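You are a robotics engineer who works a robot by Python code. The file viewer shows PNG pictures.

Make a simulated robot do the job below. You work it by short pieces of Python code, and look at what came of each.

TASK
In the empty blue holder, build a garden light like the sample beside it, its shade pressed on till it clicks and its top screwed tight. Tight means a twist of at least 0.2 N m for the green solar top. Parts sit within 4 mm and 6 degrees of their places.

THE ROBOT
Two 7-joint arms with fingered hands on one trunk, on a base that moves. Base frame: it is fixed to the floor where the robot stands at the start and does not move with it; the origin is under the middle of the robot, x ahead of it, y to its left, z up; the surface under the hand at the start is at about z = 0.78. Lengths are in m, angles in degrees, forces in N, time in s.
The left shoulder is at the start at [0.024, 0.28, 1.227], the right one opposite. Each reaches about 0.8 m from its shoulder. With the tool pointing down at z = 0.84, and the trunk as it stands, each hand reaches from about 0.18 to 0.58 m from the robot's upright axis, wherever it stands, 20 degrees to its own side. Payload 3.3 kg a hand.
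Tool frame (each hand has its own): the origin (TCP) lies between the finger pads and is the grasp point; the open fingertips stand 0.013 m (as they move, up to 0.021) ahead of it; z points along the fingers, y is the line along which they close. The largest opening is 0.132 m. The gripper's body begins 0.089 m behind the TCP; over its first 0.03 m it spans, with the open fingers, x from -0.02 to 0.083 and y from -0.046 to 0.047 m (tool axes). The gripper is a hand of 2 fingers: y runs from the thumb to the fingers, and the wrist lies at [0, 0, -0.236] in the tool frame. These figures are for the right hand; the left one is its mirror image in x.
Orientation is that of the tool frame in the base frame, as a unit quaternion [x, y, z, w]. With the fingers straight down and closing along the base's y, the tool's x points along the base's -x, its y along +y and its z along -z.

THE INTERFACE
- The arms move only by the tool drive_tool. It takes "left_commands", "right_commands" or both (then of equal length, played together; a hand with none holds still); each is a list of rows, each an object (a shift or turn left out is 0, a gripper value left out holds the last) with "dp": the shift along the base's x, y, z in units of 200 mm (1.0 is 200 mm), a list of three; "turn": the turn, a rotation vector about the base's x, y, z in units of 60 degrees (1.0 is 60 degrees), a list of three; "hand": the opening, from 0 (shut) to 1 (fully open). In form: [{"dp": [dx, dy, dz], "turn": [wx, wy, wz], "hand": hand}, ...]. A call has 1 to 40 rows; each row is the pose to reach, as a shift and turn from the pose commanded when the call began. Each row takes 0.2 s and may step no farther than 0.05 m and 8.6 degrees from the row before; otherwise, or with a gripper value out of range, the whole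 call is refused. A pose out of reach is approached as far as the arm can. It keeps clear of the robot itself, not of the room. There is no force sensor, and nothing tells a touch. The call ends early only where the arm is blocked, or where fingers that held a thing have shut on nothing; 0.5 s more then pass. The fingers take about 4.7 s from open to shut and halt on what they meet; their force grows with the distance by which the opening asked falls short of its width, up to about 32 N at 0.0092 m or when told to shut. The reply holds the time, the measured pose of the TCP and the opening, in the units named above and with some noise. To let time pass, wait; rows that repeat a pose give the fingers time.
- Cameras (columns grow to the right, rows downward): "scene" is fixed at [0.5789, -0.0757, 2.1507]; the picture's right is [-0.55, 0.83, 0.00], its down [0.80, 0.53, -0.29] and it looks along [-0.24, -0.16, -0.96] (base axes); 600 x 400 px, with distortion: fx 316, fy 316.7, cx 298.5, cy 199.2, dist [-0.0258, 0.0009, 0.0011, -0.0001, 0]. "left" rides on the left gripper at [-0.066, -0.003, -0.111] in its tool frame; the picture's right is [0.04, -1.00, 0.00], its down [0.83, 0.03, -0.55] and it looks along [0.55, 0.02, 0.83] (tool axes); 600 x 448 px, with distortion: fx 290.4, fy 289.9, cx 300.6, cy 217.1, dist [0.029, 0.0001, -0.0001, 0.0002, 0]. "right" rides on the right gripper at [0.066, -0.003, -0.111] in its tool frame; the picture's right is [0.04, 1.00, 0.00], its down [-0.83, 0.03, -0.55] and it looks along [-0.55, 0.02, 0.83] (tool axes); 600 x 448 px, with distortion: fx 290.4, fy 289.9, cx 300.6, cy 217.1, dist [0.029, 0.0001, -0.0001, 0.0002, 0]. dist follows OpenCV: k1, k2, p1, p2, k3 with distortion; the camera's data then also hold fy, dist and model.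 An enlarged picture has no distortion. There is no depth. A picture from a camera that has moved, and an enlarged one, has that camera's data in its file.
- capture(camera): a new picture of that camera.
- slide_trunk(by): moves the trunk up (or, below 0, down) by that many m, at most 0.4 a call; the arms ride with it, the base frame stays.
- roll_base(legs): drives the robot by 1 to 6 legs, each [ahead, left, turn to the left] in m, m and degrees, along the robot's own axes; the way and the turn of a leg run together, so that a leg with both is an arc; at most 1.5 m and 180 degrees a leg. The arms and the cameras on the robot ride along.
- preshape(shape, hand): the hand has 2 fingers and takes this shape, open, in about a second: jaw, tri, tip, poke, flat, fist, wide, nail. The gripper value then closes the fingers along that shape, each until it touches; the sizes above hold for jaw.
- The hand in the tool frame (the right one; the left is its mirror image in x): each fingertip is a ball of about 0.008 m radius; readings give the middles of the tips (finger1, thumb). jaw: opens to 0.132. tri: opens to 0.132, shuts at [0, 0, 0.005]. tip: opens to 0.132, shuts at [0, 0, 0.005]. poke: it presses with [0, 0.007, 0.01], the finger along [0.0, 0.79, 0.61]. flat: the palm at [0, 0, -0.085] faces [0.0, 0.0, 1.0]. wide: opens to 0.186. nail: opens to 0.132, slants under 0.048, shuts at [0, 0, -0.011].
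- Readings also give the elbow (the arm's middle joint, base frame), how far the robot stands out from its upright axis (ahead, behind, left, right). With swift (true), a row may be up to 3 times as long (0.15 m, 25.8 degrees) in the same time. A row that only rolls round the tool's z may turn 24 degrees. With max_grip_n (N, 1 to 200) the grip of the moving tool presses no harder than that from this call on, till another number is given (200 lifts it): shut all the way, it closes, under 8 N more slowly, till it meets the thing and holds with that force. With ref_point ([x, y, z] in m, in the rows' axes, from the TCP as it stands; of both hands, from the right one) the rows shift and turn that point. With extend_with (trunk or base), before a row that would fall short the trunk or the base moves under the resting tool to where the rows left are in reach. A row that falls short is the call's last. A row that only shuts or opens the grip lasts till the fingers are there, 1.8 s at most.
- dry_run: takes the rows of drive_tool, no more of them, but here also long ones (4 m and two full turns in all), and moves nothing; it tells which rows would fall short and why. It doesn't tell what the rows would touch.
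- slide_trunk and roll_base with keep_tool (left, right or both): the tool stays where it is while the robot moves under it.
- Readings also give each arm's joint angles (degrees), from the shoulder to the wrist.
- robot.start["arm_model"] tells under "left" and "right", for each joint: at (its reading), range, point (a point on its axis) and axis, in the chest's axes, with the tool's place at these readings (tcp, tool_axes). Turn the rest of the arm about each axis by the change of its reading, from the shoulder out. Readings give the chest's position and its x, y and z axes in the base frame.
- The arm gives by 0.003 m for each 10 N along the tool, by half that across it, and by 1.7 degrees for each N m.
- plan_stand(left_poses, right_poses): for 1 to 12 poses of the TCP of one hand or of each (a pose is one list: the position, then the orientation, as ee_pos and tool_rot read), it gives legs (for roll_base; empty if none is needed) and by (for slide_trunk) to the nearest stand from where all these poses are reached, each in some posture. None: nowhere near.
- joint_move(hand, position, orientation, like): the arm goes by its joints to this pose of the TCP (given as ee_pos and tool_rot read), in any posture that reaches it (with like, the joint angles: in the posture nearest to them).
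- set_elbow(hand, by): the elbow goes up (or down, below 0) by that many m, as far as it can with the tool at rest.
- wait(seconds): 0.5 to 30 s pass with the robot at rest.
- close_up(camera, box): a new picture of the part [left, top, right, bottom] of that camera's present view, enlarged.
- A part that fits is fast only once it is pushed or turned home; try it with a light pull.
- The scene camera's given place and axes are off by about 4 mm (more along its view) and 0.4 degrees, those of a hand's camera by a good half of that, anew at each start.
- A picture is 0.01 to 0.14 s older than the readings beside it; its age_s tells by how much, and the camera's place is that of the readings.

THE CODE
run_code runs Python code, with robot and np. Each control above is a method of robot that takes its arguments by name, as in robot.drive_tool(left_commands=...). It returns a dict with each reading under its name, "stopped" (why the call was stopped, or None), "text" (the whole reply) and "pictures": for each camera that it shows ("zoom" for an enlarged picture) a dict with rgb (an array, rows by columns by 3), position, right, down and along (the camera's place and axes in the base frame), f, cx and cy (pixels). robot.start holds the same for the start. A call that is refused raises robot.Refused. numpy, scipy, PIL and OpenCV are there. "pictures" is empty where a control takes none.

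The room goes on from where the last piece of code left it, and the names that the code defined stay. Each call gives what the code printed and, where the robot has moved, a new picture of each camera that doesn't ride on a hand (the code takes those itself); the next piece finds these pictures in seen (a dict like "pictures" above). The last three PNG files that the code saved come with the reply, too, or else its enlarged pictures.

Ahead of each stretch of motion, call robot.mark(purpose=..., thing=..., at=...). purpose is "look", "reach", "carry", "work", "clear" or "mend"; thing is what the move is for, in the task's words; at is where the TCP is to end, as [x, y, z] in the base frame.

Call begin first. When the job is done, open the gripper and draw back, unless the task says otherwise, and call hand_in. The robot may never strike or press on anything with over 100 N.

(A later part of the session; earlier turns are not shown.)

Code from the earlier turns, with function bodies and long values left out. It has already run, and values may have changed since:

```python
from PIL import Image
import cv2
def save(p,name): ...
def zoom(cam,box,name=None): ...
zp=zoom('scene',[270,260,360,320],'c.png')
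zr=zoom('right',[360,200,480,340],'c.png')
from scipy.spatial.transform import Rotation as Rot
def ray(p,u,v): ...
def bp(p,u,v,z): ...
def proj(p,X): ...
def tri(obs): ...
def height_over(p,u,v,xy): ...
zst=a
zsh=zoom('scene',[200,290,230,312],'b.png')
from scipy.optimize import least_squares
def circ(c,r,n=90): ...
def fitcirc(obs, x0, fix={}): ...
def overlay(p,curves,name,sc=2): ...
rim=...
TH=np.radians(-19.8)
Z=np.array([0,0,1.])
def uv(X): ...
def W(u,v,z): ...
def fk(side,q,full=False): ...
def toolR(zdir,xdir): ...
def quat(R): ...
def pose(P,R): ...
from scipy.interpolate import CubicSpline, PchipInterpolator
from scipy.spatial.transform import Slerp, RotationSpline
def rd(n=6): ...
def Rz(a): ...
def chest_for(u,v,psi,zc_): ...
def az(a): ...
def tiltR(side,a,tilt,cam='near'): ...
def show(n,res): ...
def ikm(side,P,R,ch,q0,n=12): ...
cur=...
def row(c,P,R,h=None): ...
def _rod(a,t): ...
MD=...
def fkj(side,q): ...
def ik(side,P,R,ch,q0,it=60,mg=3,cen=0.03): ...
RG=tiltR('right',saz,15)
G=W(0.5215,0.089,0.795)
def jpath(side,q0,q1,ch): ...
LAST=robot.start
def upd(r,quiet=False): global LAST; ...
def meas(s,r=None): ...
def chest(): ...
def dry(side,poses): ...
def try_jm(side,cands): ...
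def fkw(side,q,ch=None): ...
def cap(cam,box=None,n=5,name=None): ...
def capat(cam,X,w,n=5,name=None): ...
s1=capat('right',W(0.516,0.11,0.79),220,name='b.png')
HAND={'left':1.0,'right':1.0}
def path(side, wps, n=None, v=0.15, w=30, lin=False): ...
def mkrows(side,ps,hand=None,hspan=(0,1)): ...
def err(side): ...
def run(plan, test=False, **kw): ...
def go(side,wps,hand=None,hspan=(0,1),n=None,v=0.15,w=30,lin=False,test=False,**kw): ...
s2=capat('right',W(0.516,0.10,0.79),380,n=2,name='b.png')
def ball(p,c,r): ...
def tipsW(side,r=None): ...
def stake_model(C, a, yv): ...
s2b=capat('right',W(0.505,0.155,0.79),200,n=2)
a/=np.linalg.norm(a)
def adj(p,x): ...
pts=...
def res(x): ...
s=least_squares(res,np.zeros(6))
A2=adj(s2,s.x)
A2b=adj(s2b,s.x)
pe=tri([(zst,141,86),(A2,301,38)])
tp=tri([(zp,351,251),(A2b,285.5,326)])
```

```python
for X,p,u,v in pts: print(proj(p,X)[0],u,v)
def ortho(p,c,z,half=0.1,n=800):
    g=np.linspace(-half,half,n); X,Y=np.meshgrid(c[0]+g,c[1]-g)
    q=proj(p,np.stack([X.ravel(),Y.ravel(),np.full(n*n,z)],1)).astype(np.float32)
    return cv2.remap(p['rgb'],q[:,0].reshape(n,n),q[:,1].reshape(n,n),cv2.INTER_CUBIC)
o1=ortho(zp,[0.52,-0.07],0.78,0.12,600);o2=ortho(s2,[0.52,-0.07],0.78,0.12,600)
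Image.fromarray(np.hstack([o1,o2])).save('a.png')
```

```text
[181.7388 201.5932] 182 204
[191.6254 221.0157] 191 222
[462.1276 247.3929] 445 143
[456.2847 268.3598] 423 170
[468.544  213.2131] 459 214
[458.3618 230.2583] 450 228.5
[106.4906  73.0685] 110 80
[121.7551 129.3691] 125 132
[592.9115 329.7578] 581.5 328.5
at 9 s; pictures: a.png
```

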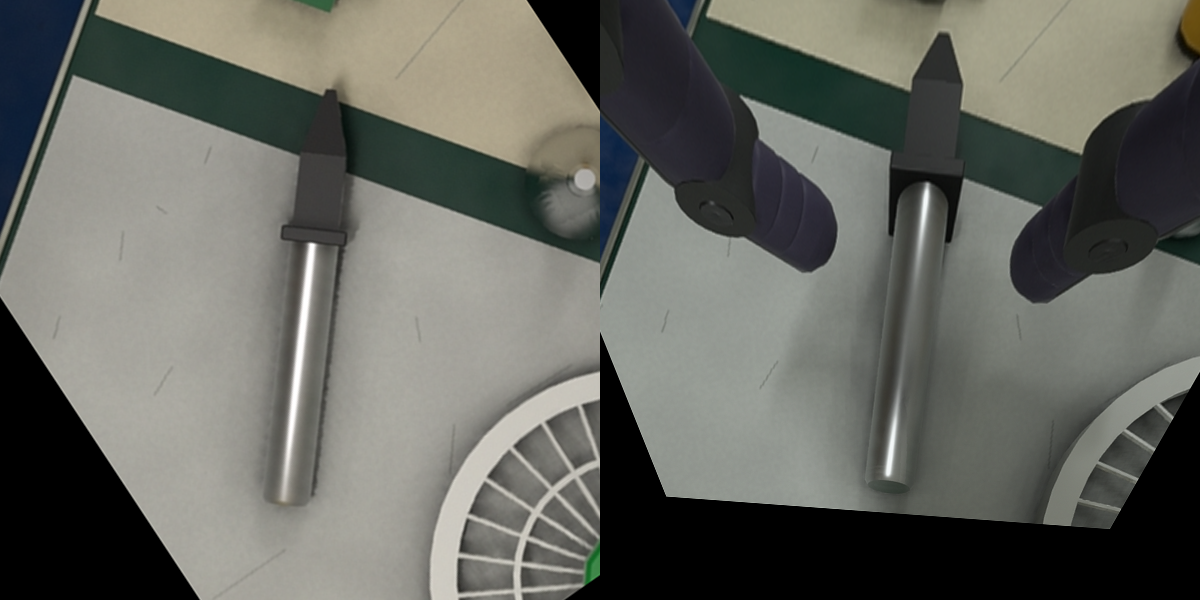

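```python
def o2w(u,v,c=[0.52,-0.07],half=0.12,n=600,z=0.78): return np.array([c[0]-half+2*half*u/(n-1),c[1]+half-2*half*v/(n-1),z])
pts=[q for i,q in enumerate(pts) if i not in (2,3)]+[(o2w(154,395),s2,445,143),(o2w(173,366),s2,423,170),(o2w(54,339),s2,536,188),(o2w(60,316),s2,523,207),(o2w(396,78),s2b,207.5,293.5)]
s=least_squares(res,np.zeros(6)); print(s.x,np.round(s.fun,1))
A2=adj(s2,s.x);A2b=adj(s2b,s.x)
pe=tri([(zst,141,86),(A2,301,38)]);tp=tri([(zp,351,251),(A2b,285.5,326)]);print(pe,tp)
print(tri([(zst,356,319),(A2b,238.5,210)]),tri([(zst,404,258),(A2b,346.5,213.5)]))
print('post dia',np.linalg.norm(bp(A2,268,100,0.791)-bp(A2,325,104,0.791)),np.linalg.norm(bp(A2b,255,150,0.793)-bp(A2b,335,153,0.793)))
print('sq',np.linalg.norm(bp(A2b,255,290,0.803)-bp(A2b,322,292,0.803)))
print(fkw('right',LAST['right_joint angles'])[0],LAST['right_ee_pos'])
```

```text
[-0.6916 -4.3492  2.909   0.1844 -0.1216  0.4634] [ 0.2 -0.4  0.6  0.4  0.5 -0.2 -0.4  1.9  0.3 -0.8 -0.5  1.4 -0.4 -0.   1.  -0.8 -1.7  0.4  0.  -0.6  0.1 -0.8  0.3 -0.9 -0.1 -0.4  0.3  0.5 -0.3
  1.2]
(array([ 0.5143, -0.1503,  0.7881]), [0.0002, 0.0002]) (array([0.5331, 0.0134, 0.7971]), [0.0001, 0.0001])
(array([ 0.5389, -0.0479,  0.8051]), [0.0001, 0.0001]) (array([ 0.5135, -0.0452,  0.805 ]), [0.0001, 0.0001])
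post dia 0.018830067567714878 0.019224207399267546
sq 0.01805272999109165
[ 0.5174 -0.1064  0.85  ] [0.5197, -0.1065, 0.8479]
at 9 s; pictures: none, as the robot has not moved
```

```python
G=np.array([0.5207,-0.091,0.7937])
robot.mark(purpose='reach',thing='stake of the garden light',at=G.tolist())
r=go('right',[(G,RG)],hand=0.036,n=6)
s3=cap('right',[150,60,450,284],n=2,name='a.png')
if not r['stopped'] and abs(err('right')[0][2])<1.5:
    r=run({'right':([cur['right']],0.0)})
    s4=cap('right',[150,60,450,284],n=2,name='b.png'); R4=r
```

```text
left [0.3274 0.5187 1.0527] w 0.132 q [-34.8, 136.1, 38.2, 108.9, -69.8, 31.1, -126.6]
right [0.5204 0.0915 0.7949] w 0.0356 q [72.9, 17.3, -93.2, 81.1, -64.3, -10.3, -24.2]
base [0.1123 0.0408] 19.6 chest z 1.2277 t 11.1
right err mm/deg [-0.3651  0.7188  1.2   ] [-0.0904 -0.0661 -0.1086] tips [[-0.0005, 0.0256, 0.0052], [0.0001, -0.0267, 0.0048]]
left [0.3273 0.5186 1.0528] w 0.132 q [-34.7, 136.1, 38.2, 109.0, -69.8, 31.1, -126.6]
right [0.5202 0.0914 0.7945] w 0.0158 q [72.8, 17.3, -93.3, 81.1, -64.3, -10.3, -24.2]
base [0.1123 0.0408] 19.6 chest z 1.2276 t 12.8
right err mm/deg [-0.5533  0.6511  0.8   ] [-0.0904 -0.0661 -0.1086] tips [[0.0003, 0.0158, 0.005], [-0.0001, -0.013, 0.0031]]
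at 13 s; pictures: scene, a.png, b.png
```

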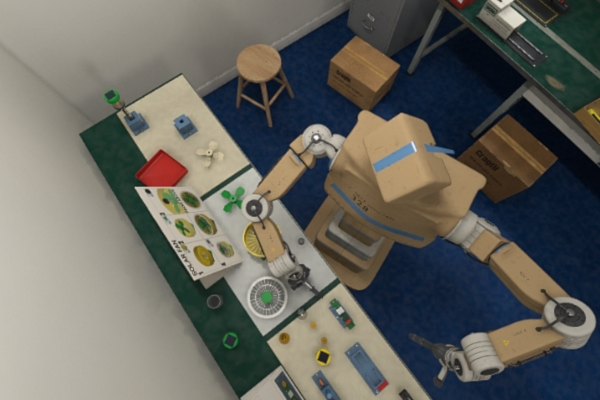

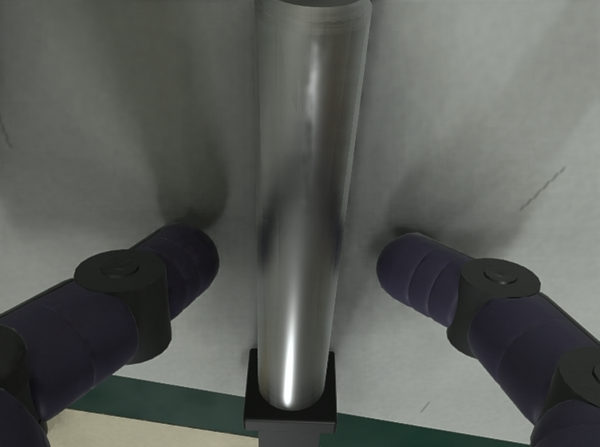

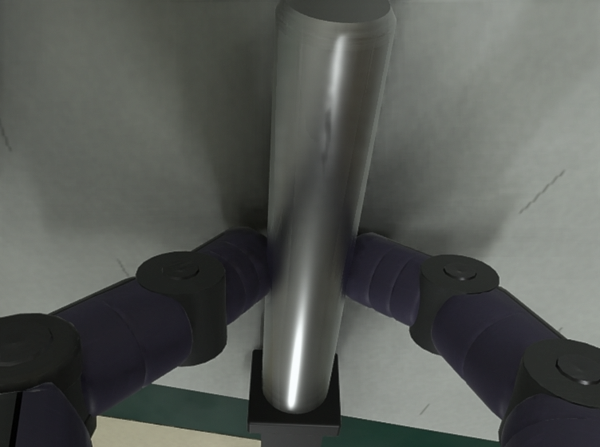

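```python
HO=W(0.5435,-0.833,0.839)
def track(side,q,poses,ch):
    worst=0
    for P,R in poses:
        q,e,el=ik(side,P,R,ch,q,it=30); worst=max(worst,e)
    return q,worst,el
def interp(a,b,n=12):
    sl=Slerp([0,1],Rot.from_matrix([a[1],b[1]])); return [(a[0]+(b[0]-a[0])*s,sl(s).as_matrix()) for s in np.linspace(0,1,n+1)[1:]]
qnow=np.array(LAST['right_joint angles'])
for st,a in [((0.10,-0.6,-25),0),((0.05,-0.58,-15),0),((0.02,-0.58,-25),0),((0.10,-0.6,-10),0),((0.13,-0.6,-25),90),((0.13,-0.6,-10),90),((0.13,-0.6,-45),90)]:
    ch=chest_for(*st,1.227); p0=fkw('right',qnow,ch); RI=tiltR('right',a,73,'far')
    r=track('right',qnow,interp(p0,(p0[0]+0.1*Z,p0[1]),3)+interp((p0[0]+0.1*Z,p0[1]),(HO+0.15*Z,RI)),ch); show((st,a),r)
    r=track('right',r[0],interp((HO+0.15*Z,RI),(HO+0.05*Z,RI),4),ch); show('      down',r)
    for al in [-50,-75]:
        show('      left %d'%al,ik('left',HO+0.15*Z,tiltR('left',al,35),ch,[80,30,-90,80,-40,0,0]))
```

```text
((0.1, -0.6, -25), 0) [ 100.    8. -144.  112.   28.  -70. -160.] 0.2 [ 0.2583 -1.0073  1.2477]
      down [  82.    6. -144.   95.   36.  -63. -169.] 13.5 [ 0.2555 -0.9961  1.1575]
      left -50 [ 92.  -0. -86.  81. -73. -28.  51.] 0.1 [ 0.4914 -0.507   1.2351]
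      left -75 [ 93.   9. -89.  82. -59. -12.  20.] 0.1 [ 0.5125 -0.464   1.236 ]
((0.05, -0.58, -15), 0) [  98.   20. -144.  111.   30.  -68. -164.] 0.2 [ 0.2497 -1.011   1.2397]
      down [  82.   16. -144.   94.   38.  -62. -169.] 11.3 [ 0.2522 -0.9903  1.1579]
      left -50 [ 88. -20. -75.  38. -62. -25.  11.] 1.1 [ 0.3689 -0.5055  1.22  ]
      left -75 [ 95. -19. -99.  31. -52.  14.  -2.] 0.2 [ 0.3721 -0.5014  1.2412]
((0.02, -0.58, -25), 0) [ 102.    1. -144.   92.    7.  -54. -134.] 0.0 [ 0.1916 -0.9567  1.2624]
      down [  81.    1. -143.   74.   24.  -50. -154.] 0.0 [ 0.1841 -0.9552  1.1529]
      left -50 [ 93.  -3. -89.  56. -62. -18.  29.] 0.0 [ 0.403  -0.5001  1.237 ]
      left -75 [ 94.   1. -94.  52. -54.   4.   3.] 0.0 [ 0.4154 -0.4797  1.2414]
((0.1, -0.6, -10), 0) [ 116.  -20. -144.  124.  -81.  -54.  -26.] 41.9 [ 0.3434 -0.8107  1.3218]
      down [  82.    2. -141.  104.  -79.  -94.  -53.] 62.1 [ 0.3572 -0.9217  1.1605]
      left -50 [ 92. -20. -87.  55. -63. -20.  30.] 0.2 [ 0.4107 -0.4987  1.2338]
      left -75 [ 94. -15. -93.  53. -54.   2.   5.] 0.1 [ 0.4252 -0.4759  1.2416]
((0.13, -0.6, -25), 90) [  78.    5. -114.   19.    0.   93.  157.] 115.5 [ 0.2981 -0.9484  1.1346]
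      down [  78.   24. -116.   64.    0.   64.  148.] 120.2 [ 0.2824 -0.9372  1.0917]
      left -50 [ 93.  -3. -86.  86. -76. -30.  59.] 0.0 [ 0.5154 -0.5165  1.2368]
      left -75 [ 92.   8. -88.  88. -61. -16.  26.] 0.0 [ 0.5409 -0.4681  1.2353]
((0.13, -0.6, -10), 90) [ 81.  23. -98.  31. -81.  79.  84.] 0.1 [ 0.3594 -1.0156  1.1743]
      down [  69.   17. -110.   19.  -44.   89.  106.] 0.0 [ 0.3521 -0.9856  1.1104]
      left -50 [ 93. -20. -87.  64. -66. -23.  38.] 0.1 [ 0.4412 -0.4979  1.2366]
      left -75 [ 94. -13. -91.  63. -56.  -4.  11.] 0.1 [ 0.4603 -0.4668  1.2398]
((0.13, -0.6, -45), 90) [  77.   -6. -120.   40.   -3.   90.  157.] 199.3 [ 0.1964 -0.89    1.0902]
      down [  66.  -20. -118.    5.    0.  110.  152.] 198.6 [ 0.1826 -0.9612  1.1282]
      left -50 [ 104.   16. -101.  115.  -80.  -26.   93.] 0.0 [ 0.5831 -0.5789  1.2876]
      left -75 [ 93.  33. -87. 117. -71. -25.  49.] 0.0 [ 0.6241 -0.5074  1.2375]
at 13 s; pictures: none, as the robot has not moved
```

```python
def margin(side,q):
    rg=MD[side]['rg']; return min(np.min(q-rg[:,0]),np.min(rg[:,1]-q))
def best(side,P,R,ch,seeds):
    out=[]
    for sd in seeds:
        q,e,el=ik(side,P,R,ch,sd,it=40)
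        if e<1: out.append((margin(side,q),q,el))
    return max(out,key=lambda t:t[0]) if out else None
seedsN=[[a,b,c,80,0,-40,-140] for a,b,c in [(80,10,-130),(60,40,-90),(40,20,-60),(60,60,-120)]]
seedsP=[[a,b,c,80,0,-20,150] for a,b,c in [(20,20,-30),(20,10,20),(40,40,-60)]]
for a in [0,90,-90]:
  for st in [(0.0,-0.58,-25),(0.05,-0.55,-45),(0.1,-0.5,-60),(0.12,-0.6,-60),(-0.05,-0.6,0),(0.13,-0.62,-10),(0.15,-0.64,0)]:
    ch=chest_for(*st,1.227); RI=tiltR('right',a,73,'far'); s=''
    for sd in [seedsN,seedsP]:
        b=best('right',HO+0.05*Z,RI,ch,sd)
        s+=' | '+('%3d %s'%(b[0],np.round(b[1])) if b else '-')
    print(a,st,s)
```

```text
0 (0.0, -0.58, -25)  |   6 [  74.    4. -131.   67.   23.  -42. -165.] |  30 [ 42.   8. -71.  68.  18. -26. 135.]
0 (0.05, -0.55, -45)  |   9 [  72.  -13. -135.   50.   20.  -25. -162.] |  16 [ 46.  -7. -74.  52.   6. -12. 135.]
0 (0.1, -0.5, -60)  |   3 [  65.  -20. -131.   33.   20.   -2. -169.] |   6 [ 51. -17. -76.  36.  -4.   4. 135.]
0 (0.12, -0.6, -60)  | - |  10 [ 40. -12. -81.  61.   4. -15. 129.]
0 (-0.05, -0.6, 0)  |   3 [  78.   26. -138.   87.   37.  -61. -168.] |  43 [ 21.  20. -44.  88.  28. -32. 116.]
0 (0.13, -0.62, -10)  |   8 [  81.    7. -138.  113.  -52.  -99.  -84.] |  30 [ -1.  18. -51. 113.  43. -29.  92.]
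0 (0.15, -0.64, 0)  | - |  22 [-13.  18. -50. 121.  55. -23.  82.]
90 (0.0, -0.58, -25)  | - | -
90 (0.05, -0.55, -45)  | - | -
90 (0.1, -0.5, -60)  | - | -
90 (0.12, -0.6, -60)  | - | -
90 (-0.05, -0.6, 0)  | - | -
90 (0.13, -0.62, -10)  |   3 [  58.   18. -113.   18.   52.   87. -169.] |  37 [  69.   26. -104.   39.  -31.   75.  120.]
90 (0.15, -0.64, 0)  | - |  51 [ 56.  51. -84.  73. -33.  55. 120.]
-90 (0.0, -0.58, -25)  | - | -
-90 (0.05, -0.55, -45)  | - | -
-90 (0.1, -0.5, -60)  | - | -
-90 (0.12, -0.6, -60)  | - | -
-90 (-0.05, -0.6, 0)  | - | -
-90 (0.13, -0.62, -10)  | - | -
-90 (0.15, -0.64, 0)  | - | -
at 13 s; pictures: none, as the robot has not moved
```

```python
def rel(st,P,R):
    # pose at stand st -> same pose relative to the robot as it stands now
    c=chest_for(*st); b=LAST['robot x, y, heading']; n=chest_for(*uv(b[:2])[:2],b[2]-np.degrees(TH),LAST['chest position'][2])
    M=n[1]@c[1].T; return n[0]+M@(P-c[0]), M@R
RI=tiltR('right',0,75,'far')
for st in [(0.02,-0.58,-25),(0.06,-0.6,-25),(0.06,-0.58,-35),(0.0,-0.6,-10),(0.1,-0.6,-25)]:
  for zt in [1.227,1.13]:
    s4_=st+(zt,)
    ps=[(G+0.08*Z,RG)]+[rel(s4_,HO+h*Z,RI) for h in [0.17,0.1,0.045]]
    b=best('right',HO+0.045*Z,RI,chest_for(*s4_),seedsN)
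    print(s4_,dry('right',ps)[:150],b and (round(b[0]),np.round(b[1])))
```

```text
(0.02, -0.58, -25, 1.227) every row is in reach (6, array([  75.,    4., -138.,   71.,   31.,  -47., -166.]))
(0.02, -0.58, -25, 1.13) every row is in reach (10, array([  94.,    7., -137.,   90.,   17.,  -54., -154.]))
(0.06, -0.6, -25, 1.227) every row is in reach None
(0.06, -0.6, -25, 1.13) every row is in reach (6, array([  96.,    5., -141.,  101.,   23.,  -64., -156.]))
(0.06, -0.58, -35, 1.227) every row is in reach (6, array([  75.,   -4., -140.,   69.,   31.,  -44., -166.]))
(0.06, -0.58, -35, 1.13) every row is in reach (11, array([  93.,   -0., -136.,   89.,   19.,  -51., -157.]))
(0.0, -0.6, -10, 1.227) every row is in reach (3, array([  77.,   15., -144.,   84.,   41.,  -62., -169.]))
(0.0, -0.6, -10, 1.13) every row is in reach (4, array([  92.,   22., -137.,  103.,   29.,  -66., -168.]))
(0.1, -0.6, -25, 1.227) right hand would fall short: row 3, 4 (row 3: joint 3, 7 at its end (1 is at the shoulder); short by 0.034 m and 1.0 degrees; another posture of the a None
(0.1, -0.6, -25, 1.13) every row is in reach None
at 13 s; pictures: scene
```

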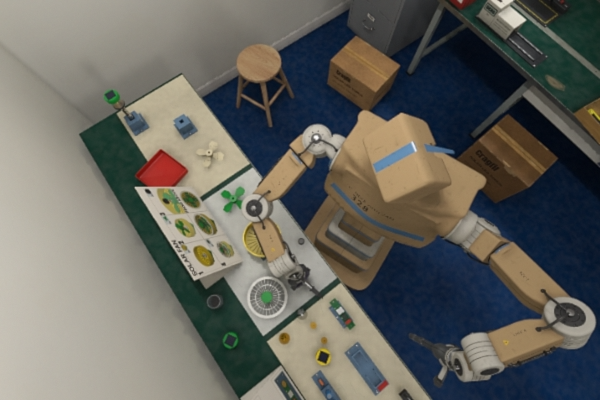

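```python
STC=(0.04,-0.58,-30,1.13)
robot.mark(purpose='carry',thing='stake of the garden light',at=(HO+0.05*Z).tolist())
r=go('right',[(G+0.08*Z,RG)],n=5)
s5=cap('right',[150,60,450,284],n=2,name='a.png')
s5b=cap('right',[200,200,400,350],n=2,name='b.png')
zz=capat('scene',G+0.08*Z+[0,0.02,0],80,n=2,name='c.png')
```

```text
left [0.3273 0.5186 1.0528] w 0.132 q [-34.5, 136.2, 38.2, 108.9, -69.9, 31.3, -126.7]
right [0.5218 0.0908 0.8738] w 0.0157 q [82.8, 19.5, -90.4, 90.7, -72.3, -4.6, -14.2]
base [0.1123 0.0408] 19.6 chest z 1.2269 t 14.3
right err mm/deg [1.0425 0.0565 0.1   ] [-0.1445 -0.1661 -0.1198] tips [[0.0003, 0.0158, 0.005], [-0.0001, -0.013, 0.0031]]
at 14 s; pictures: scene, a.png, b.png, c.png
```

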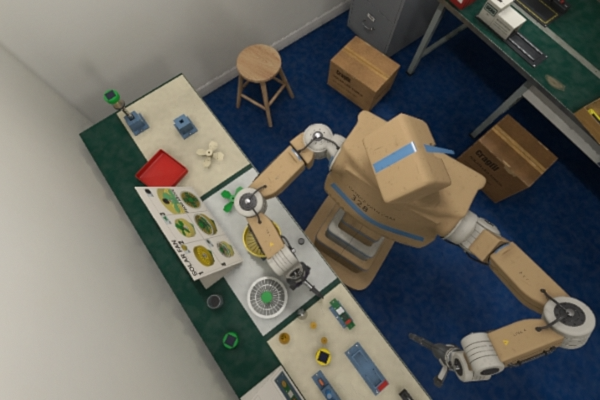

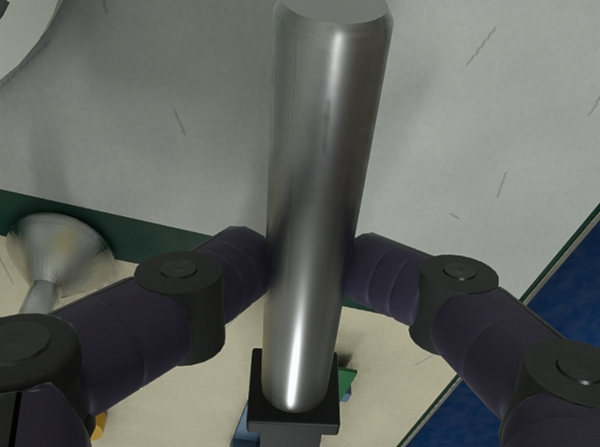

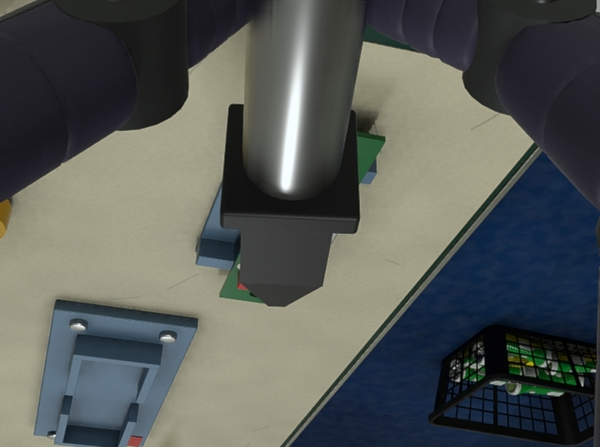

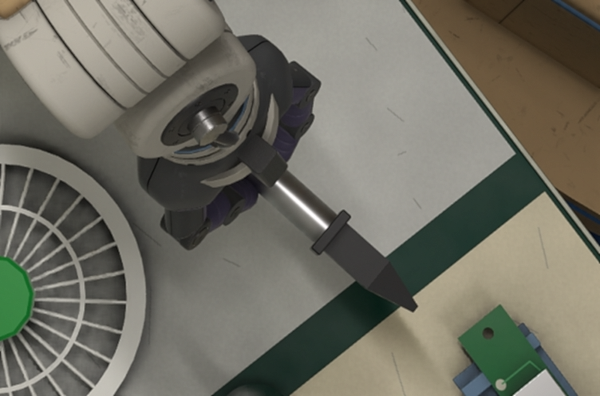

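```python
def leg(u,v,psi,frm=None):
    b=LAST['robot x, y, heading'] if frm is None else list(W(frm[0],frm[1],0)[:2])+[frm[2]+np.degrees(TH)]
    d=Rz(-b[2])@(W(u,v,0)-np.array([b[0],b[1],0])); t=np.radians(psi+np.degrees(TH)-b[2])
    if abs(t)<1e-4: return [float(d[0]),float(d[1]),0.0]
    M=np.array([[np.sin(t),-(1-np.cos(t))],[1-np.cos(t),np.sin(t)]])/t; x=np.linalg.solve(M,d[:2])
    return [float(x[0]),float(x[1]),float(np.degrees(t))]
PC,RC=rel(STC,HO+0.17*Z,RI); print(uv(PC))
r=go('right',[(PC,RC)],w=34)
if r and not r['stopped']:
    SH=W(0.852,-0.056,0.83)
    robot.mark(purpose='reach',thing='shade',at=SH.tolist())
    lg=leg(0.108,0.0,-50); print(lg)
    r=upd(robot.roll_base(legs=[lg]))
    for s_ in cur: cur[s_]=meas(s_)
    c3=cap('right',n=1,name='a.png'); l1=cap('left',n=1,name='b.png')
```

```text
[0.6313 0.2602 1.1059]
left [0.3274 0.5187 1.0526] w 0.132 q [-34.6, 136.2, 38.3, 108.9, -69.9, 31.3, -126.6]
right [0.6313 0.2599 1.1069] w 0.0148 q [118.4, 3.2, -131.4, 102.6, -10.3, -49.3, -125.1]
base [0.1123 0.0408] 19.6 chest z 1.2268 t 19.8
right err mm/deg [-0.0498 -0.3173  1.    ] [-0.0909 -0.1138 -0.1232] tips [[0.0003, 0.0158, 0.005], [-0.0001, -0.013, 0.0031]]
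[0.006923059576752534, -0.043071484954921455, -69.6]
left [ 0.6323 -0.0399  1.0519] w 0.132 q [-34.5, 136.2, 38.3, 108.9, -69.9, 31.3, -126.6]
right [ 0.4912 -0.4122  1.1067] w 0.0147 q [118.4, 3.2, -131.4, 102.7, -10.4, -49.3, -125.0]
base [0.1072 0.0004] -50.7 chest z 1.2256 t 23.3
at 23 s; pictures: scene, a.png, b.png
```

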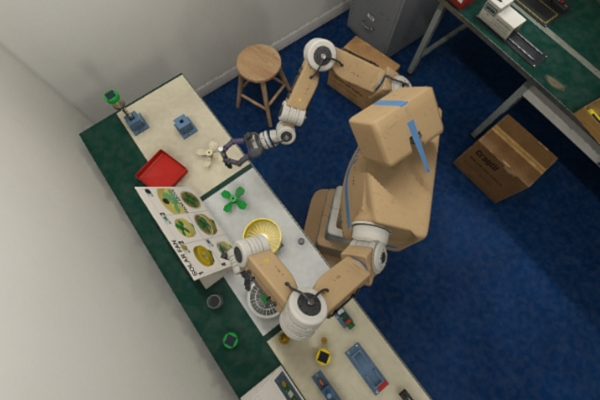

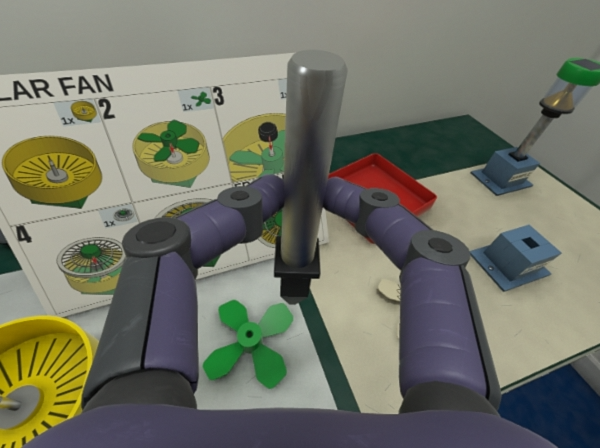

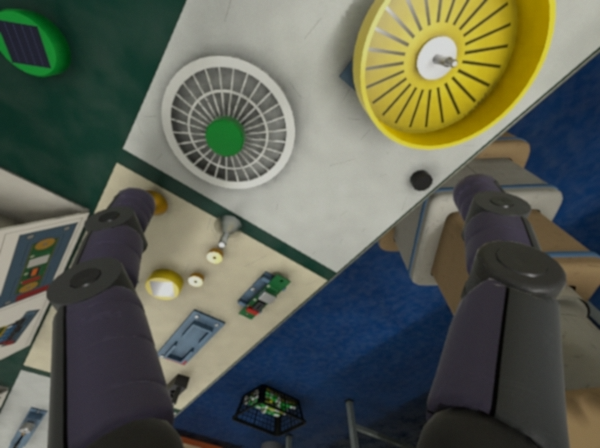

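```python
s6=cap('right',[150,60,450,284],n=2)
s6b=cap('right',[200,200,400,350],n=2)
Image.fromarray(np.vstack([np.hstack([s5['rgb'],s6['rgb']]),np.hstack([s5b['rgb'],s6b['rgb']])])).save('a.png')
sm=cap('right',[450,50,600,200],n=2,name='b.png')
zz=capat('scene',meas('right')[0]-0.03*Z,70,n=2,name='c.png')
print(LAST['right_fingertips'])
```

```text
[[0.0003, 0.0158, 0.005], [-0.0001, -0.013, 0.0031]]
at 23 s; pictures: a.png, b.png, c.png
```

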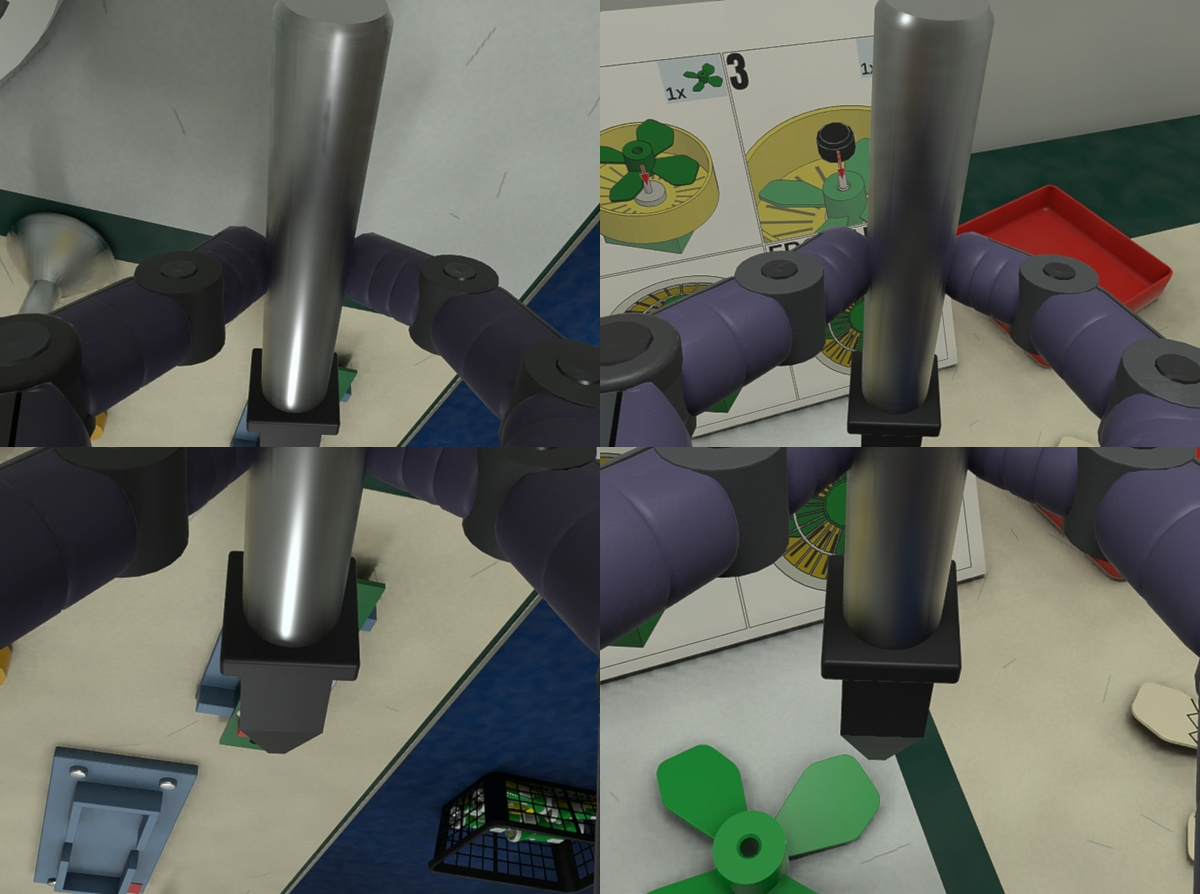

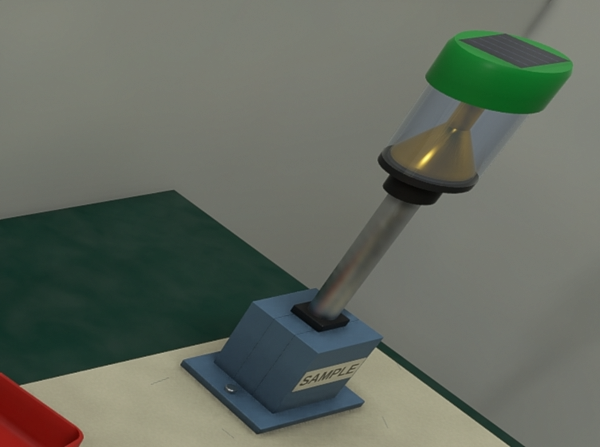

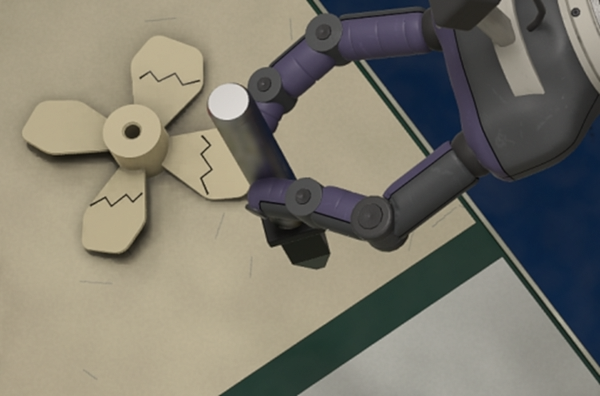

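```python
RS=tiltR('left',-55,35)
q0=np.array(LAST['left_joint angles'])
for d in [0,0.1,0.2]:
    for sd in [[60,57,-65,66,-40,-7,-12],[80,57,-90,66,-40,-7,-12]]:
        show(d,ik('left',SH-RS[:,2]*d,RS,chest(),sd))
q1=ik('left',SH-RS[:,2]*0.15,RS,chest(),[70,57,-70,80,-50,-7,0])[0]; print(q1,q1-q0)
def jpath(side,q0,q1,ch,n=11):
    for s in np.linspace(0,1,n):
        p,T,pts,J=fkj(side,q0+(q1-q0)*s); P=ch[0]+ch[1]@p; R=ch[1]@T
        print(round(s,2),uv(P).round(3),'z',uv(R[:,2]).round(2),'tips',uv(P+R[:,1]*0.083).round(3),uv(P-R[:,1]*0.083).round(3),'el',uv(ch[0]+ch[1]@pts[3]).round(2))
jpath('left',q0,q1,chest())
```

```text
0 [ 53.  64. -66.  67. -39.  -4. -11.] 0.0 [0.615  0.2217 1.1412]
0 [ 66.  65. -89.  68. -31.  -0.  -3.] 0.0 [0.6218 0.2174 1.1634]
0.1 [ 54.  82. -62.  91. -46.  -6.  -0.] 0.0 [0.6005 0.2933 1.1951]
0.1 [ 75.  82. -87.  92. -42.  -5.   2.] 0.0 [0.6026 0.2917 1.2084]
0.2 [ 60.  96. -57. 107. -56.  -1.   8.] 0.0 [0.5685 0.3446 1.2418]
0.2 [ 87.  95. -82. 106. -60.  -3.   6.] 0.0 [0.5693 0.3442 1.2292]
[ 64.8479  89.2077 -68.553   99.8812 -50.4788  -4.49     4.2388] [  99.3479  -46.9923 -106.853    -9.0188   19.4212  -35.79    130.8388]
0.0 [ 0.63  -0.038  1.054] z [-0. -0. -1.] tips [0.694 0.015 1.053] [ 0.566 -0.09   1.054] el [0.58 0.17 1.39]
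0.1 [ 0.679 -0.009  1.069] z [ 0.09 -0.08 -0.99] tips [0.719 0.064 1.067] [ 0.639 -0.081  1.071] el [0.57 0.21 1.4 ]
0.2 [0.717 0.024 1.078] z [ 0.16 -0.14 -0.98] tips [0.729 0.105 1.068] [ 0.706 -0.058  1.088] el [0.57 0.25 1.39]
0.3 [0.747 0.054 1.078] z [ 0.22 -0.2  -0.96] tips [0.73  0.133 1.058] [ 0.763 -0.025  1.098] el [0.56 0.28 1.38]
0.4 [0.768 0.08  1.068] z [ 0.26 -0.25 -0.93] tips [0.727 0.146 1.039] [0.809 0.013 1.097] el [0.55 0.31 1.36]
0.5 [0.782 0.095 1.051] z [ 0.29 -0.29 -0.91] tips [0.722 0.142 1.017] [0.842 0.049 1.085] el [0.55 0.33 1.33]
0.6 [0.791 0.1   1.029] z [ 0.31 -0.34 -0.89] tips [0.719 0.124 0.995] [0.863 0.076 1.062] el [0.55 0.35 1.31]
0.7 [0.797 0.092 1.004] z [ 0.31 -0.38 -0.87] tips [0.719 0.094 0.976] [0.875 0.091 1.033] el [0.56 0.35 1.28]
0.8 [0.8   0.074 0.982] z [ 0.32 -0.42 -0.85] tips [0.721 0.055 0.962] [0.878 0.092 1.002] el [0.56 0.35 1.26]
0.9 [0.801 0.047 0.964] z [ 0.32 -0.45 -0.84] tips [0.727 0.012 0.954] [0.876 0.081 0.974] el [0.57 0.34 1.23]
1.0 [0.803 0.015 0.953] z [ 0.33 -0.47 -0.82] tips [ 0.735 -0.033  0.953] [0.871 0.062 0.953] el [0.59 0.32 1.22]
at 23 s; pictures: none, as the robot has not moved
```

```python
robot.mark(purpose='reach',thing='shade',at=SH.tolist())
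q1=ik('left',SH-RS[:,2]*0.115,RS,chest(),[60,80,-66,90,-48,-5,0])[0]; print(q1)
cands=[]
for q7 in [q1[6],-9,-16]:
    q=q1.copy(); q[6]=q7; cands.append((*fkw('left',q),q))
jpath('left',q0,q1,chest(),6)
r=try_jm('left',cands)
l2=cap('left',n=2,name='a.png'); l2z=capat('left',W(0.852,-0.056,0.815),200,n=2,name='b.png')
```

```text
[ 58.8217  84.0907 -66.1976  94.1046 -46.8799  -5.7449   1.5376]
0.0 [ 0.63  -0.038  1.054] z [-0. -0. -1.] tips [0.694 0.015 1.053] [ 0.566 -0.09   1.054] el [0.58 0.17 1.39]
0.2 [0.721 0.02  1.073] z [ 0.15 -0.16 -0.98] tips [0.732 0.101 1.062] [ 0.709 -0.062  1.085] el [0.57 0.25 1.39]
0.4 [0.776 0.073 1.058] z [ 0.25 -0.27 -0.93] tips [0.734 0.138 1.027] [0.817 0.008 1.088] el [0.56 0.31 1.35]
0.6 [0.802 0.091 1.012] z [ 0.3  -0.36 -0.88] tips [0.73  0.114 0.978] [0.874 0.068 1.045] el [0.56 0.34 1.29]
0.8 [0.812 0.062 0.959] z [ 0.31 -0.43 -0.85] tips [0.733 0.043 0.939] [0.89  0.081 0.978] el [0.58 0.34 1.24]
1.0 [ 0.814 -0.002  0.924] z [ 0.33 -0.47 -0.82] tips [ 0.746 -0.05   0.924] [0.882 0.046 0.924] el [0.6  0.3  1.21]
left [ 0.8158 -0.001   0.9228] w 0.132 q [56.5, 84.4, -63.8, 94.4, -46.9, -5.7, 1.2]
right [ 0.4914 -0.4122  1.1069] w 0.0147 q [118.5, 3.5, -131.4, 102.8, -10.3, -49.3, -125.1]
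base [0.1072 0.0006] -50.6 chest z 1.2256 t 26.3
accepted [ 0.8141 -0.0019  0.9242] [ 59.  84. -66.  94. -47.  -6.   2.]
at 26 s; pictures: scene, a.png, b.png
```

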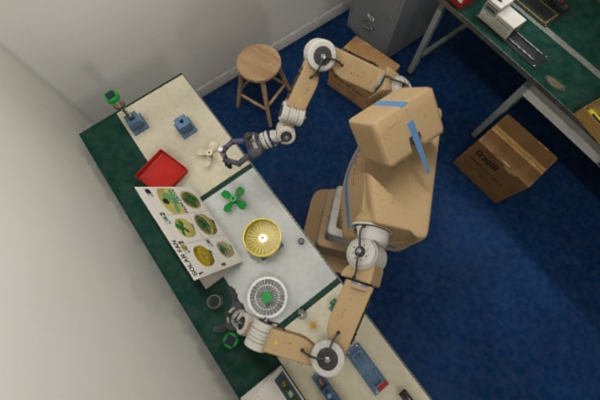

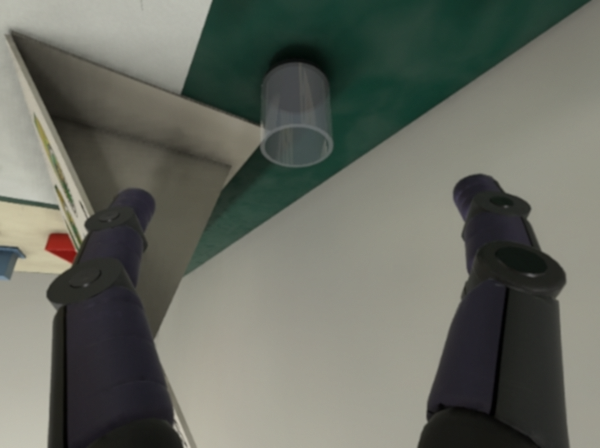

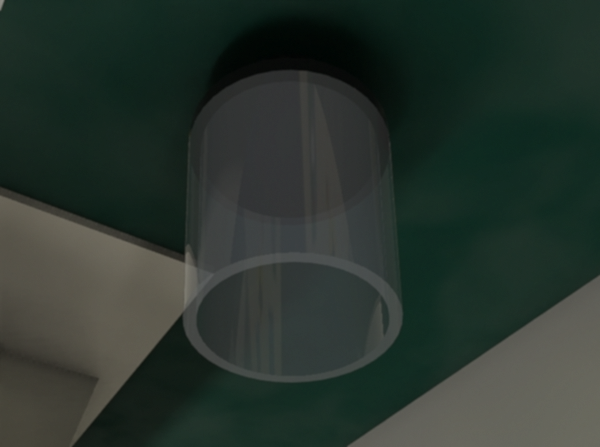

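```python
ro=[(183,318),(403,316),(293,252),(293,383)]; ri=[(197,318),(390,317),(293,261),(293,374)]
a1,e=fitcirc([(l2z,ro)],rim,{3:0.0262}); print(uv(a1[:3]),e)
a2,e=fitcirc([(l2z,ro),(zsh,[(179,214),(290,99),(383,196),(272,313)])],rim); print(uv(a2[:3]),a2[3],e)
a3,e=fitcirc([(l2z,[(189,148),(391,146),(290,70)])],[a2[0],a2[1],0.796,0.0262],{3:0.0262}); print(uv(a3[:3]),e)
overlay(l2z,[circ(a2,a2[3]),circ([a2[0],a2[1],a2[2]-0.052],a2[3]),circ([a2[0],a2[1],a2[2]-0.056],a2[3])],'a.png')
t1=cap('left',[80,165,180,240],n=2);t2=cap('left',[430,155,530,230],n=2)
tw=tipsW('left')
overlay(t1,[ball(t1,t,0.008) for t in tw],'t1.png',1);overlay(t2,[ball(t2,t,0.008) for t in tw],'t2.png',1)
Image.fromarray(np.hstack([np.array(Image.open('t1.png')),np.array(Image.open('t2.png'))])).save('b.png')
import os; os.remove('t1.png');os.remove('t2.png')
print(err('left'),LAST['left_fingertips']); LO=LAST
```

```text
[ 0.8461 -0.0512  0.8521] 0.10387279409888872
[ 0.8508 -0.0566  0.8473] 0.026766507664023952 1.3501121345361258
[ 0.8463 -0.0511  0.7998] 7.979727989493313e-14
(array([ 1.6284,  0.9007, -1.3787]), array([-0.0237, -0.029 , -0.1142])) [[-0.0005, 0.0743, 0.004], [-0.0001, -0.0748, 0.005]]
at 26 s; pictures: a.png, b.png
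```

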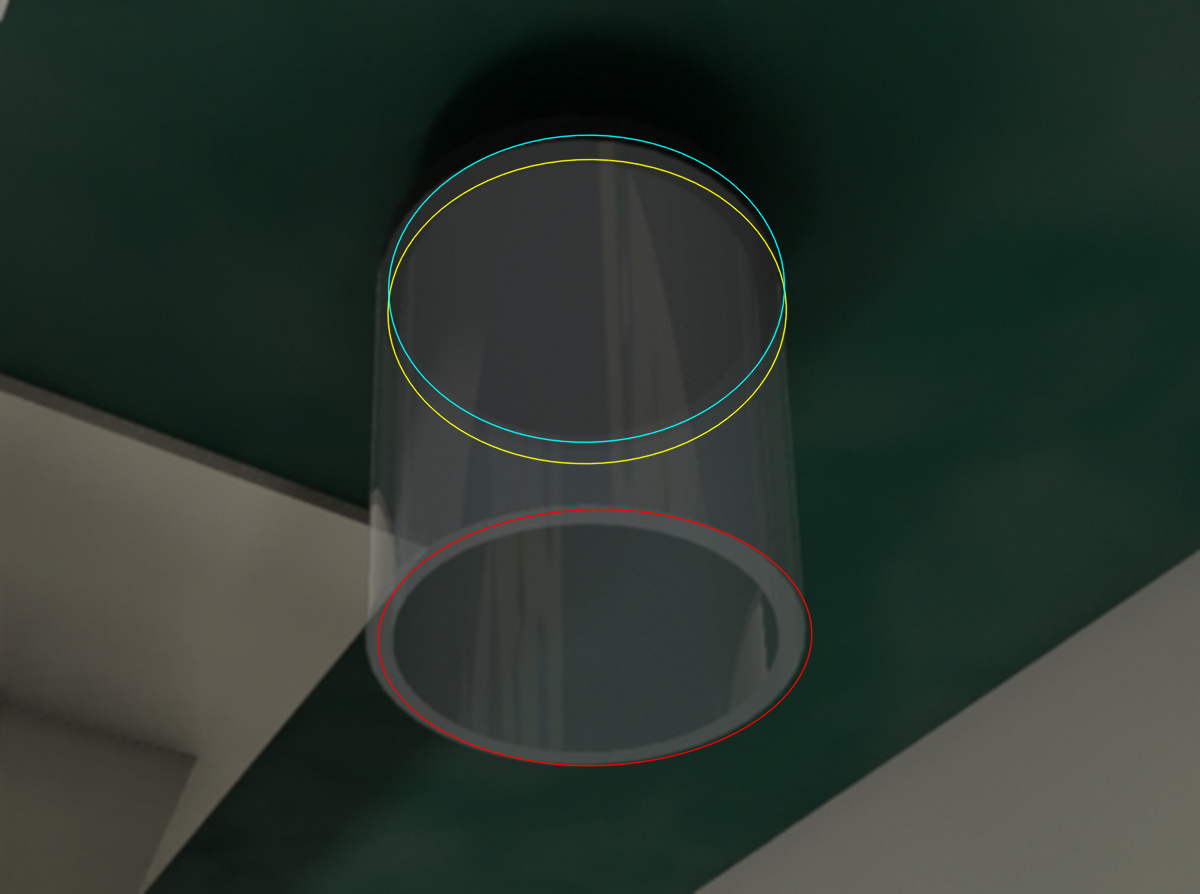

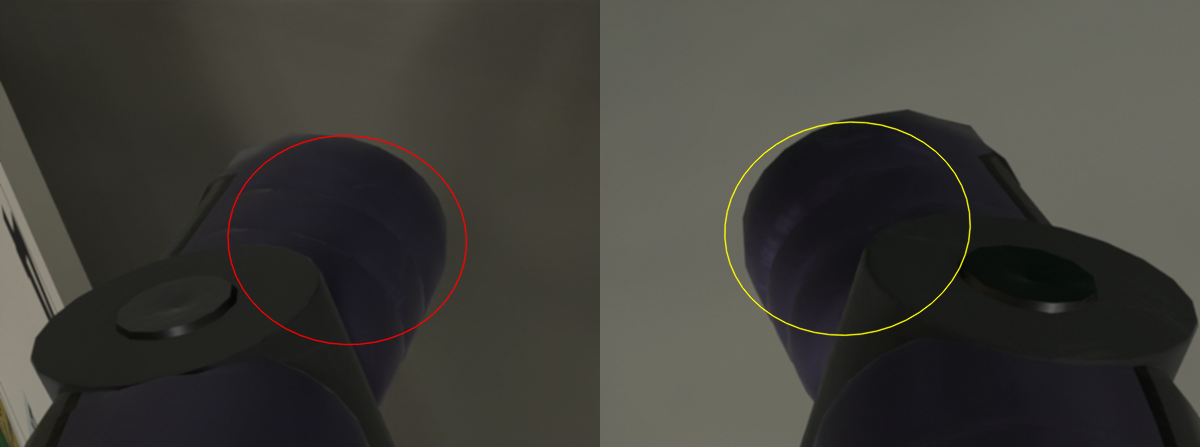

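```python
cur['left']=((cur['left'][0]+meas('left')[0])/2,cur['left'][1])
SH=W(0.8495,-0.056,0.821)-RS[:,2]*0.005
robot.mark(purpose='reach',thing='shade',at=SH.tolist())
r=go('left',[(SH,RS)],hand=0.074,hspan=(0,0.85),n=12)
l3=cap('left',n=2,name='a.png'); l3z=capat('left',W(0.85,-0.056,0.82),320,n=2,name='b.png')
zz=capat('scene',W(0.85,-0.056,0.82),60,n=2,name='c.png')
```

```text
left [ 0.8459 -0.0558  0.8246] w 0.0737 q [52.3, 65.0, -67.3, 69.5, -37.1, -5.3, -9.7]
right [ 0.4914 -0.4123  1.1067] w 0.0147 q [118.5, 3.4, -131.4, 102.9, -10.4, -49.3, -125.0]
base [0.1072 0.0006] -50.6 chest z 1.2257 t 29.9
left err mm/deg [-1.9585 -2.1084 -0.4958] [ 0.0424  0.1794 -0.1561] tips [[0.0005, 0.0444, 0.0049], [-0.0002, -0.0458, 0.005]]
at 30 s; pictures: scene, a.png, b.png, c.png
```

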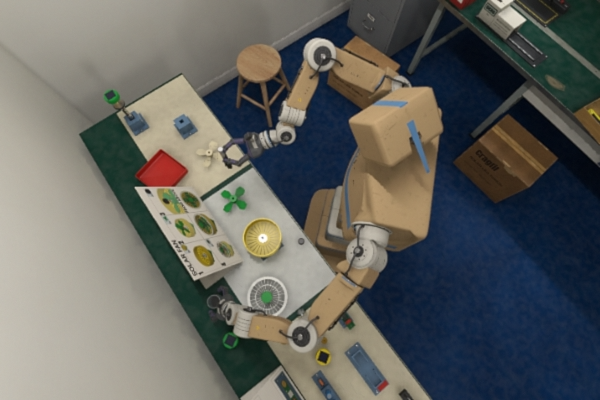

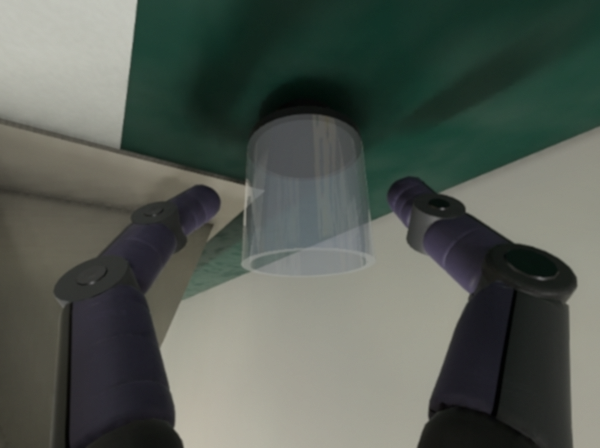

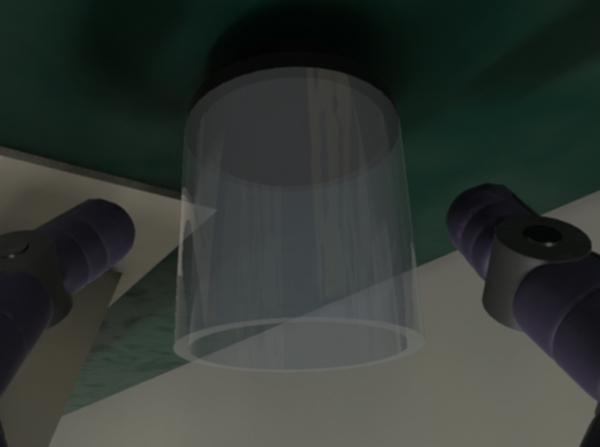

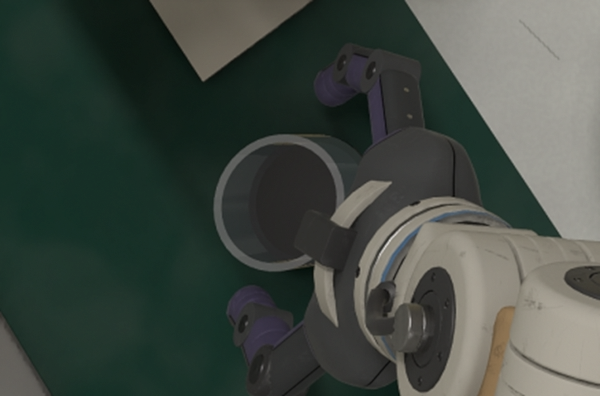

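```python
P=cur['left'][0]+0.0013*az(35)-0.001*az(-55)
r=go('left',[(P,RS)],hand=0.06,n=3)
r=run({'left':([cur['left']],0.0)})
l4z=cap('left',[140,70,460,309],n=2,name='a.png'); L4=LAST
zz=capat('scene',W(0.85,-0.056,0.82),60,n=2,name='c.png')
```

```text
left [ 0.8485 -0.0523  0.8251] w 0.0603 q [52.3, 65.3, -67.2, 69.1, -37.2, -4.7, -10.0]
right [ 0.4915 -0.4123  1.1067] w 0.0147 q [118.5, 3.4, -131.4, 102.9, -10.4, -49.3, -125.0]
base [0.1072 0.0006] -50.6 chest z 1.2256 t 31.6
left err mm/deg [ 0.1243 -0.1957  0.0042] [ 0.1569  0.1791 -0.0623] tips [[-0.0001, 0.0389, 0.005], [0.0001, -0.039, 0.0053]]
left [ 0.8485 -0.0523  0.8249] w 0.0455 q [52.3, 65.3, -67.2, 69.2, -37.2, -4.7, -10.0]
right [ 0.4915 -0.4123  1.1067] w 0.0147 q [118.5, 3.4, -131.4, 102.9, -10.4, -49.3, -125.0]
base [0.1072 0.0006] -50.6 chest z 1.2256 t 33.0
left err mm/deg [ 0.1243 -0.1957 -0.1958] [ 0.1569  0.1791 -0.0623] tips [[-0.0002, 0.0309, 0.005], [-0.0004, -0.029, 0.0036]]
at 33 s; pictures: scene, a.png, c.png
```

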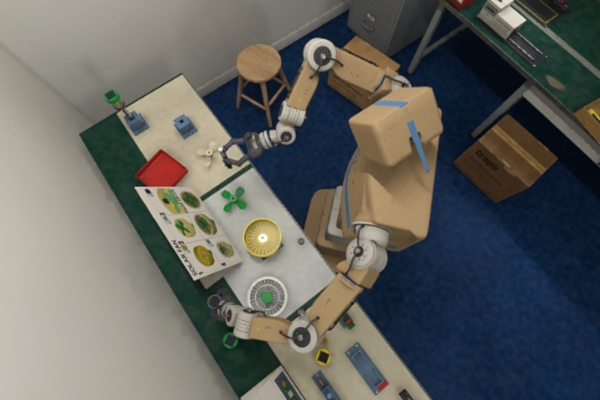

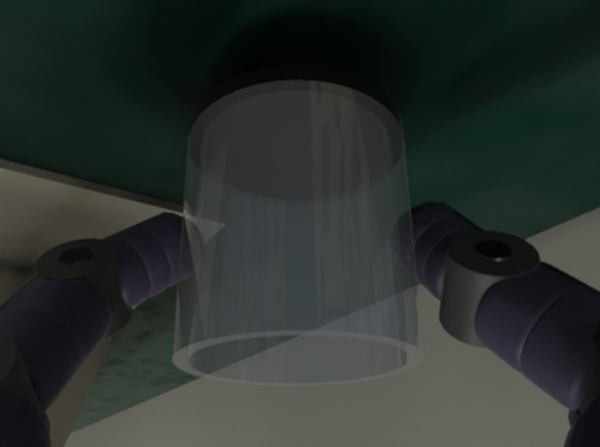

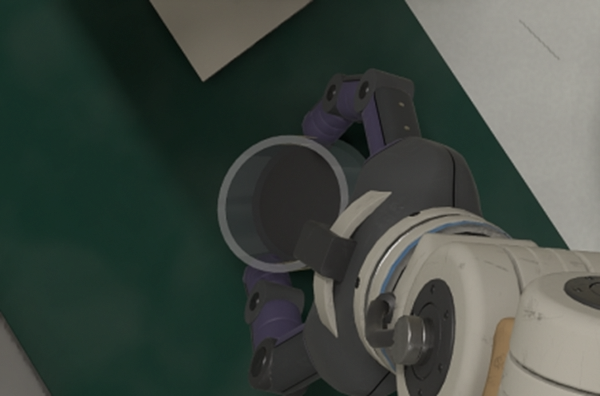

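```python
RSH=tiltR('left',-65,35)
PW,RW=rel(STC,W(0.48,-0.62,1.02),RSH); print(uv(PW))
for h in [0.2,0.13]:
    print(dry('left',[(W(0.76,0.0,0.97),RS),(PW,RW),rel(STC,HO+h*Z,RSH)]))
robot.mark(purpose='carry',thing='shade',at=(HO+0.14*Z).tolist())
P=cur['left'][0]
r=go('left',[(P+0.04*Z+0.004*az(125),RS),(W(0.75,-0.01,0.97),RS),(PW,RW)],v=0.17)
l5z=cap('left',[140,70,460,309],n=2,name='a.png')
```

```text
[ 0.505  -0.1917  1.1156]
every row is in reach
every row is in reach
left [ 0.5032 -0.1926  1.1134] w 0.0455 q [124.6, 48.2, -92.6, 132.4, -69.0, 3.8, 55.2]
right [ 0.4915 -0.412   1.1067] w 0.0148 q [118.5, 3.1, -131.4, 102.7, -10.6, -49.3, -124.8]
base [0.1072 0.0006] -50.6 chest z 1.2266 t 37.1
left err mm/deg [-1.8407 -0.9451 -2.2   ] [-0.0218  0.3059 -0.1161] tips [[-0.0002, 0.0309, 0.005], [-0.0004, -0.029, 0.0036]]
at 37 s; pictures: scene, a.png
```

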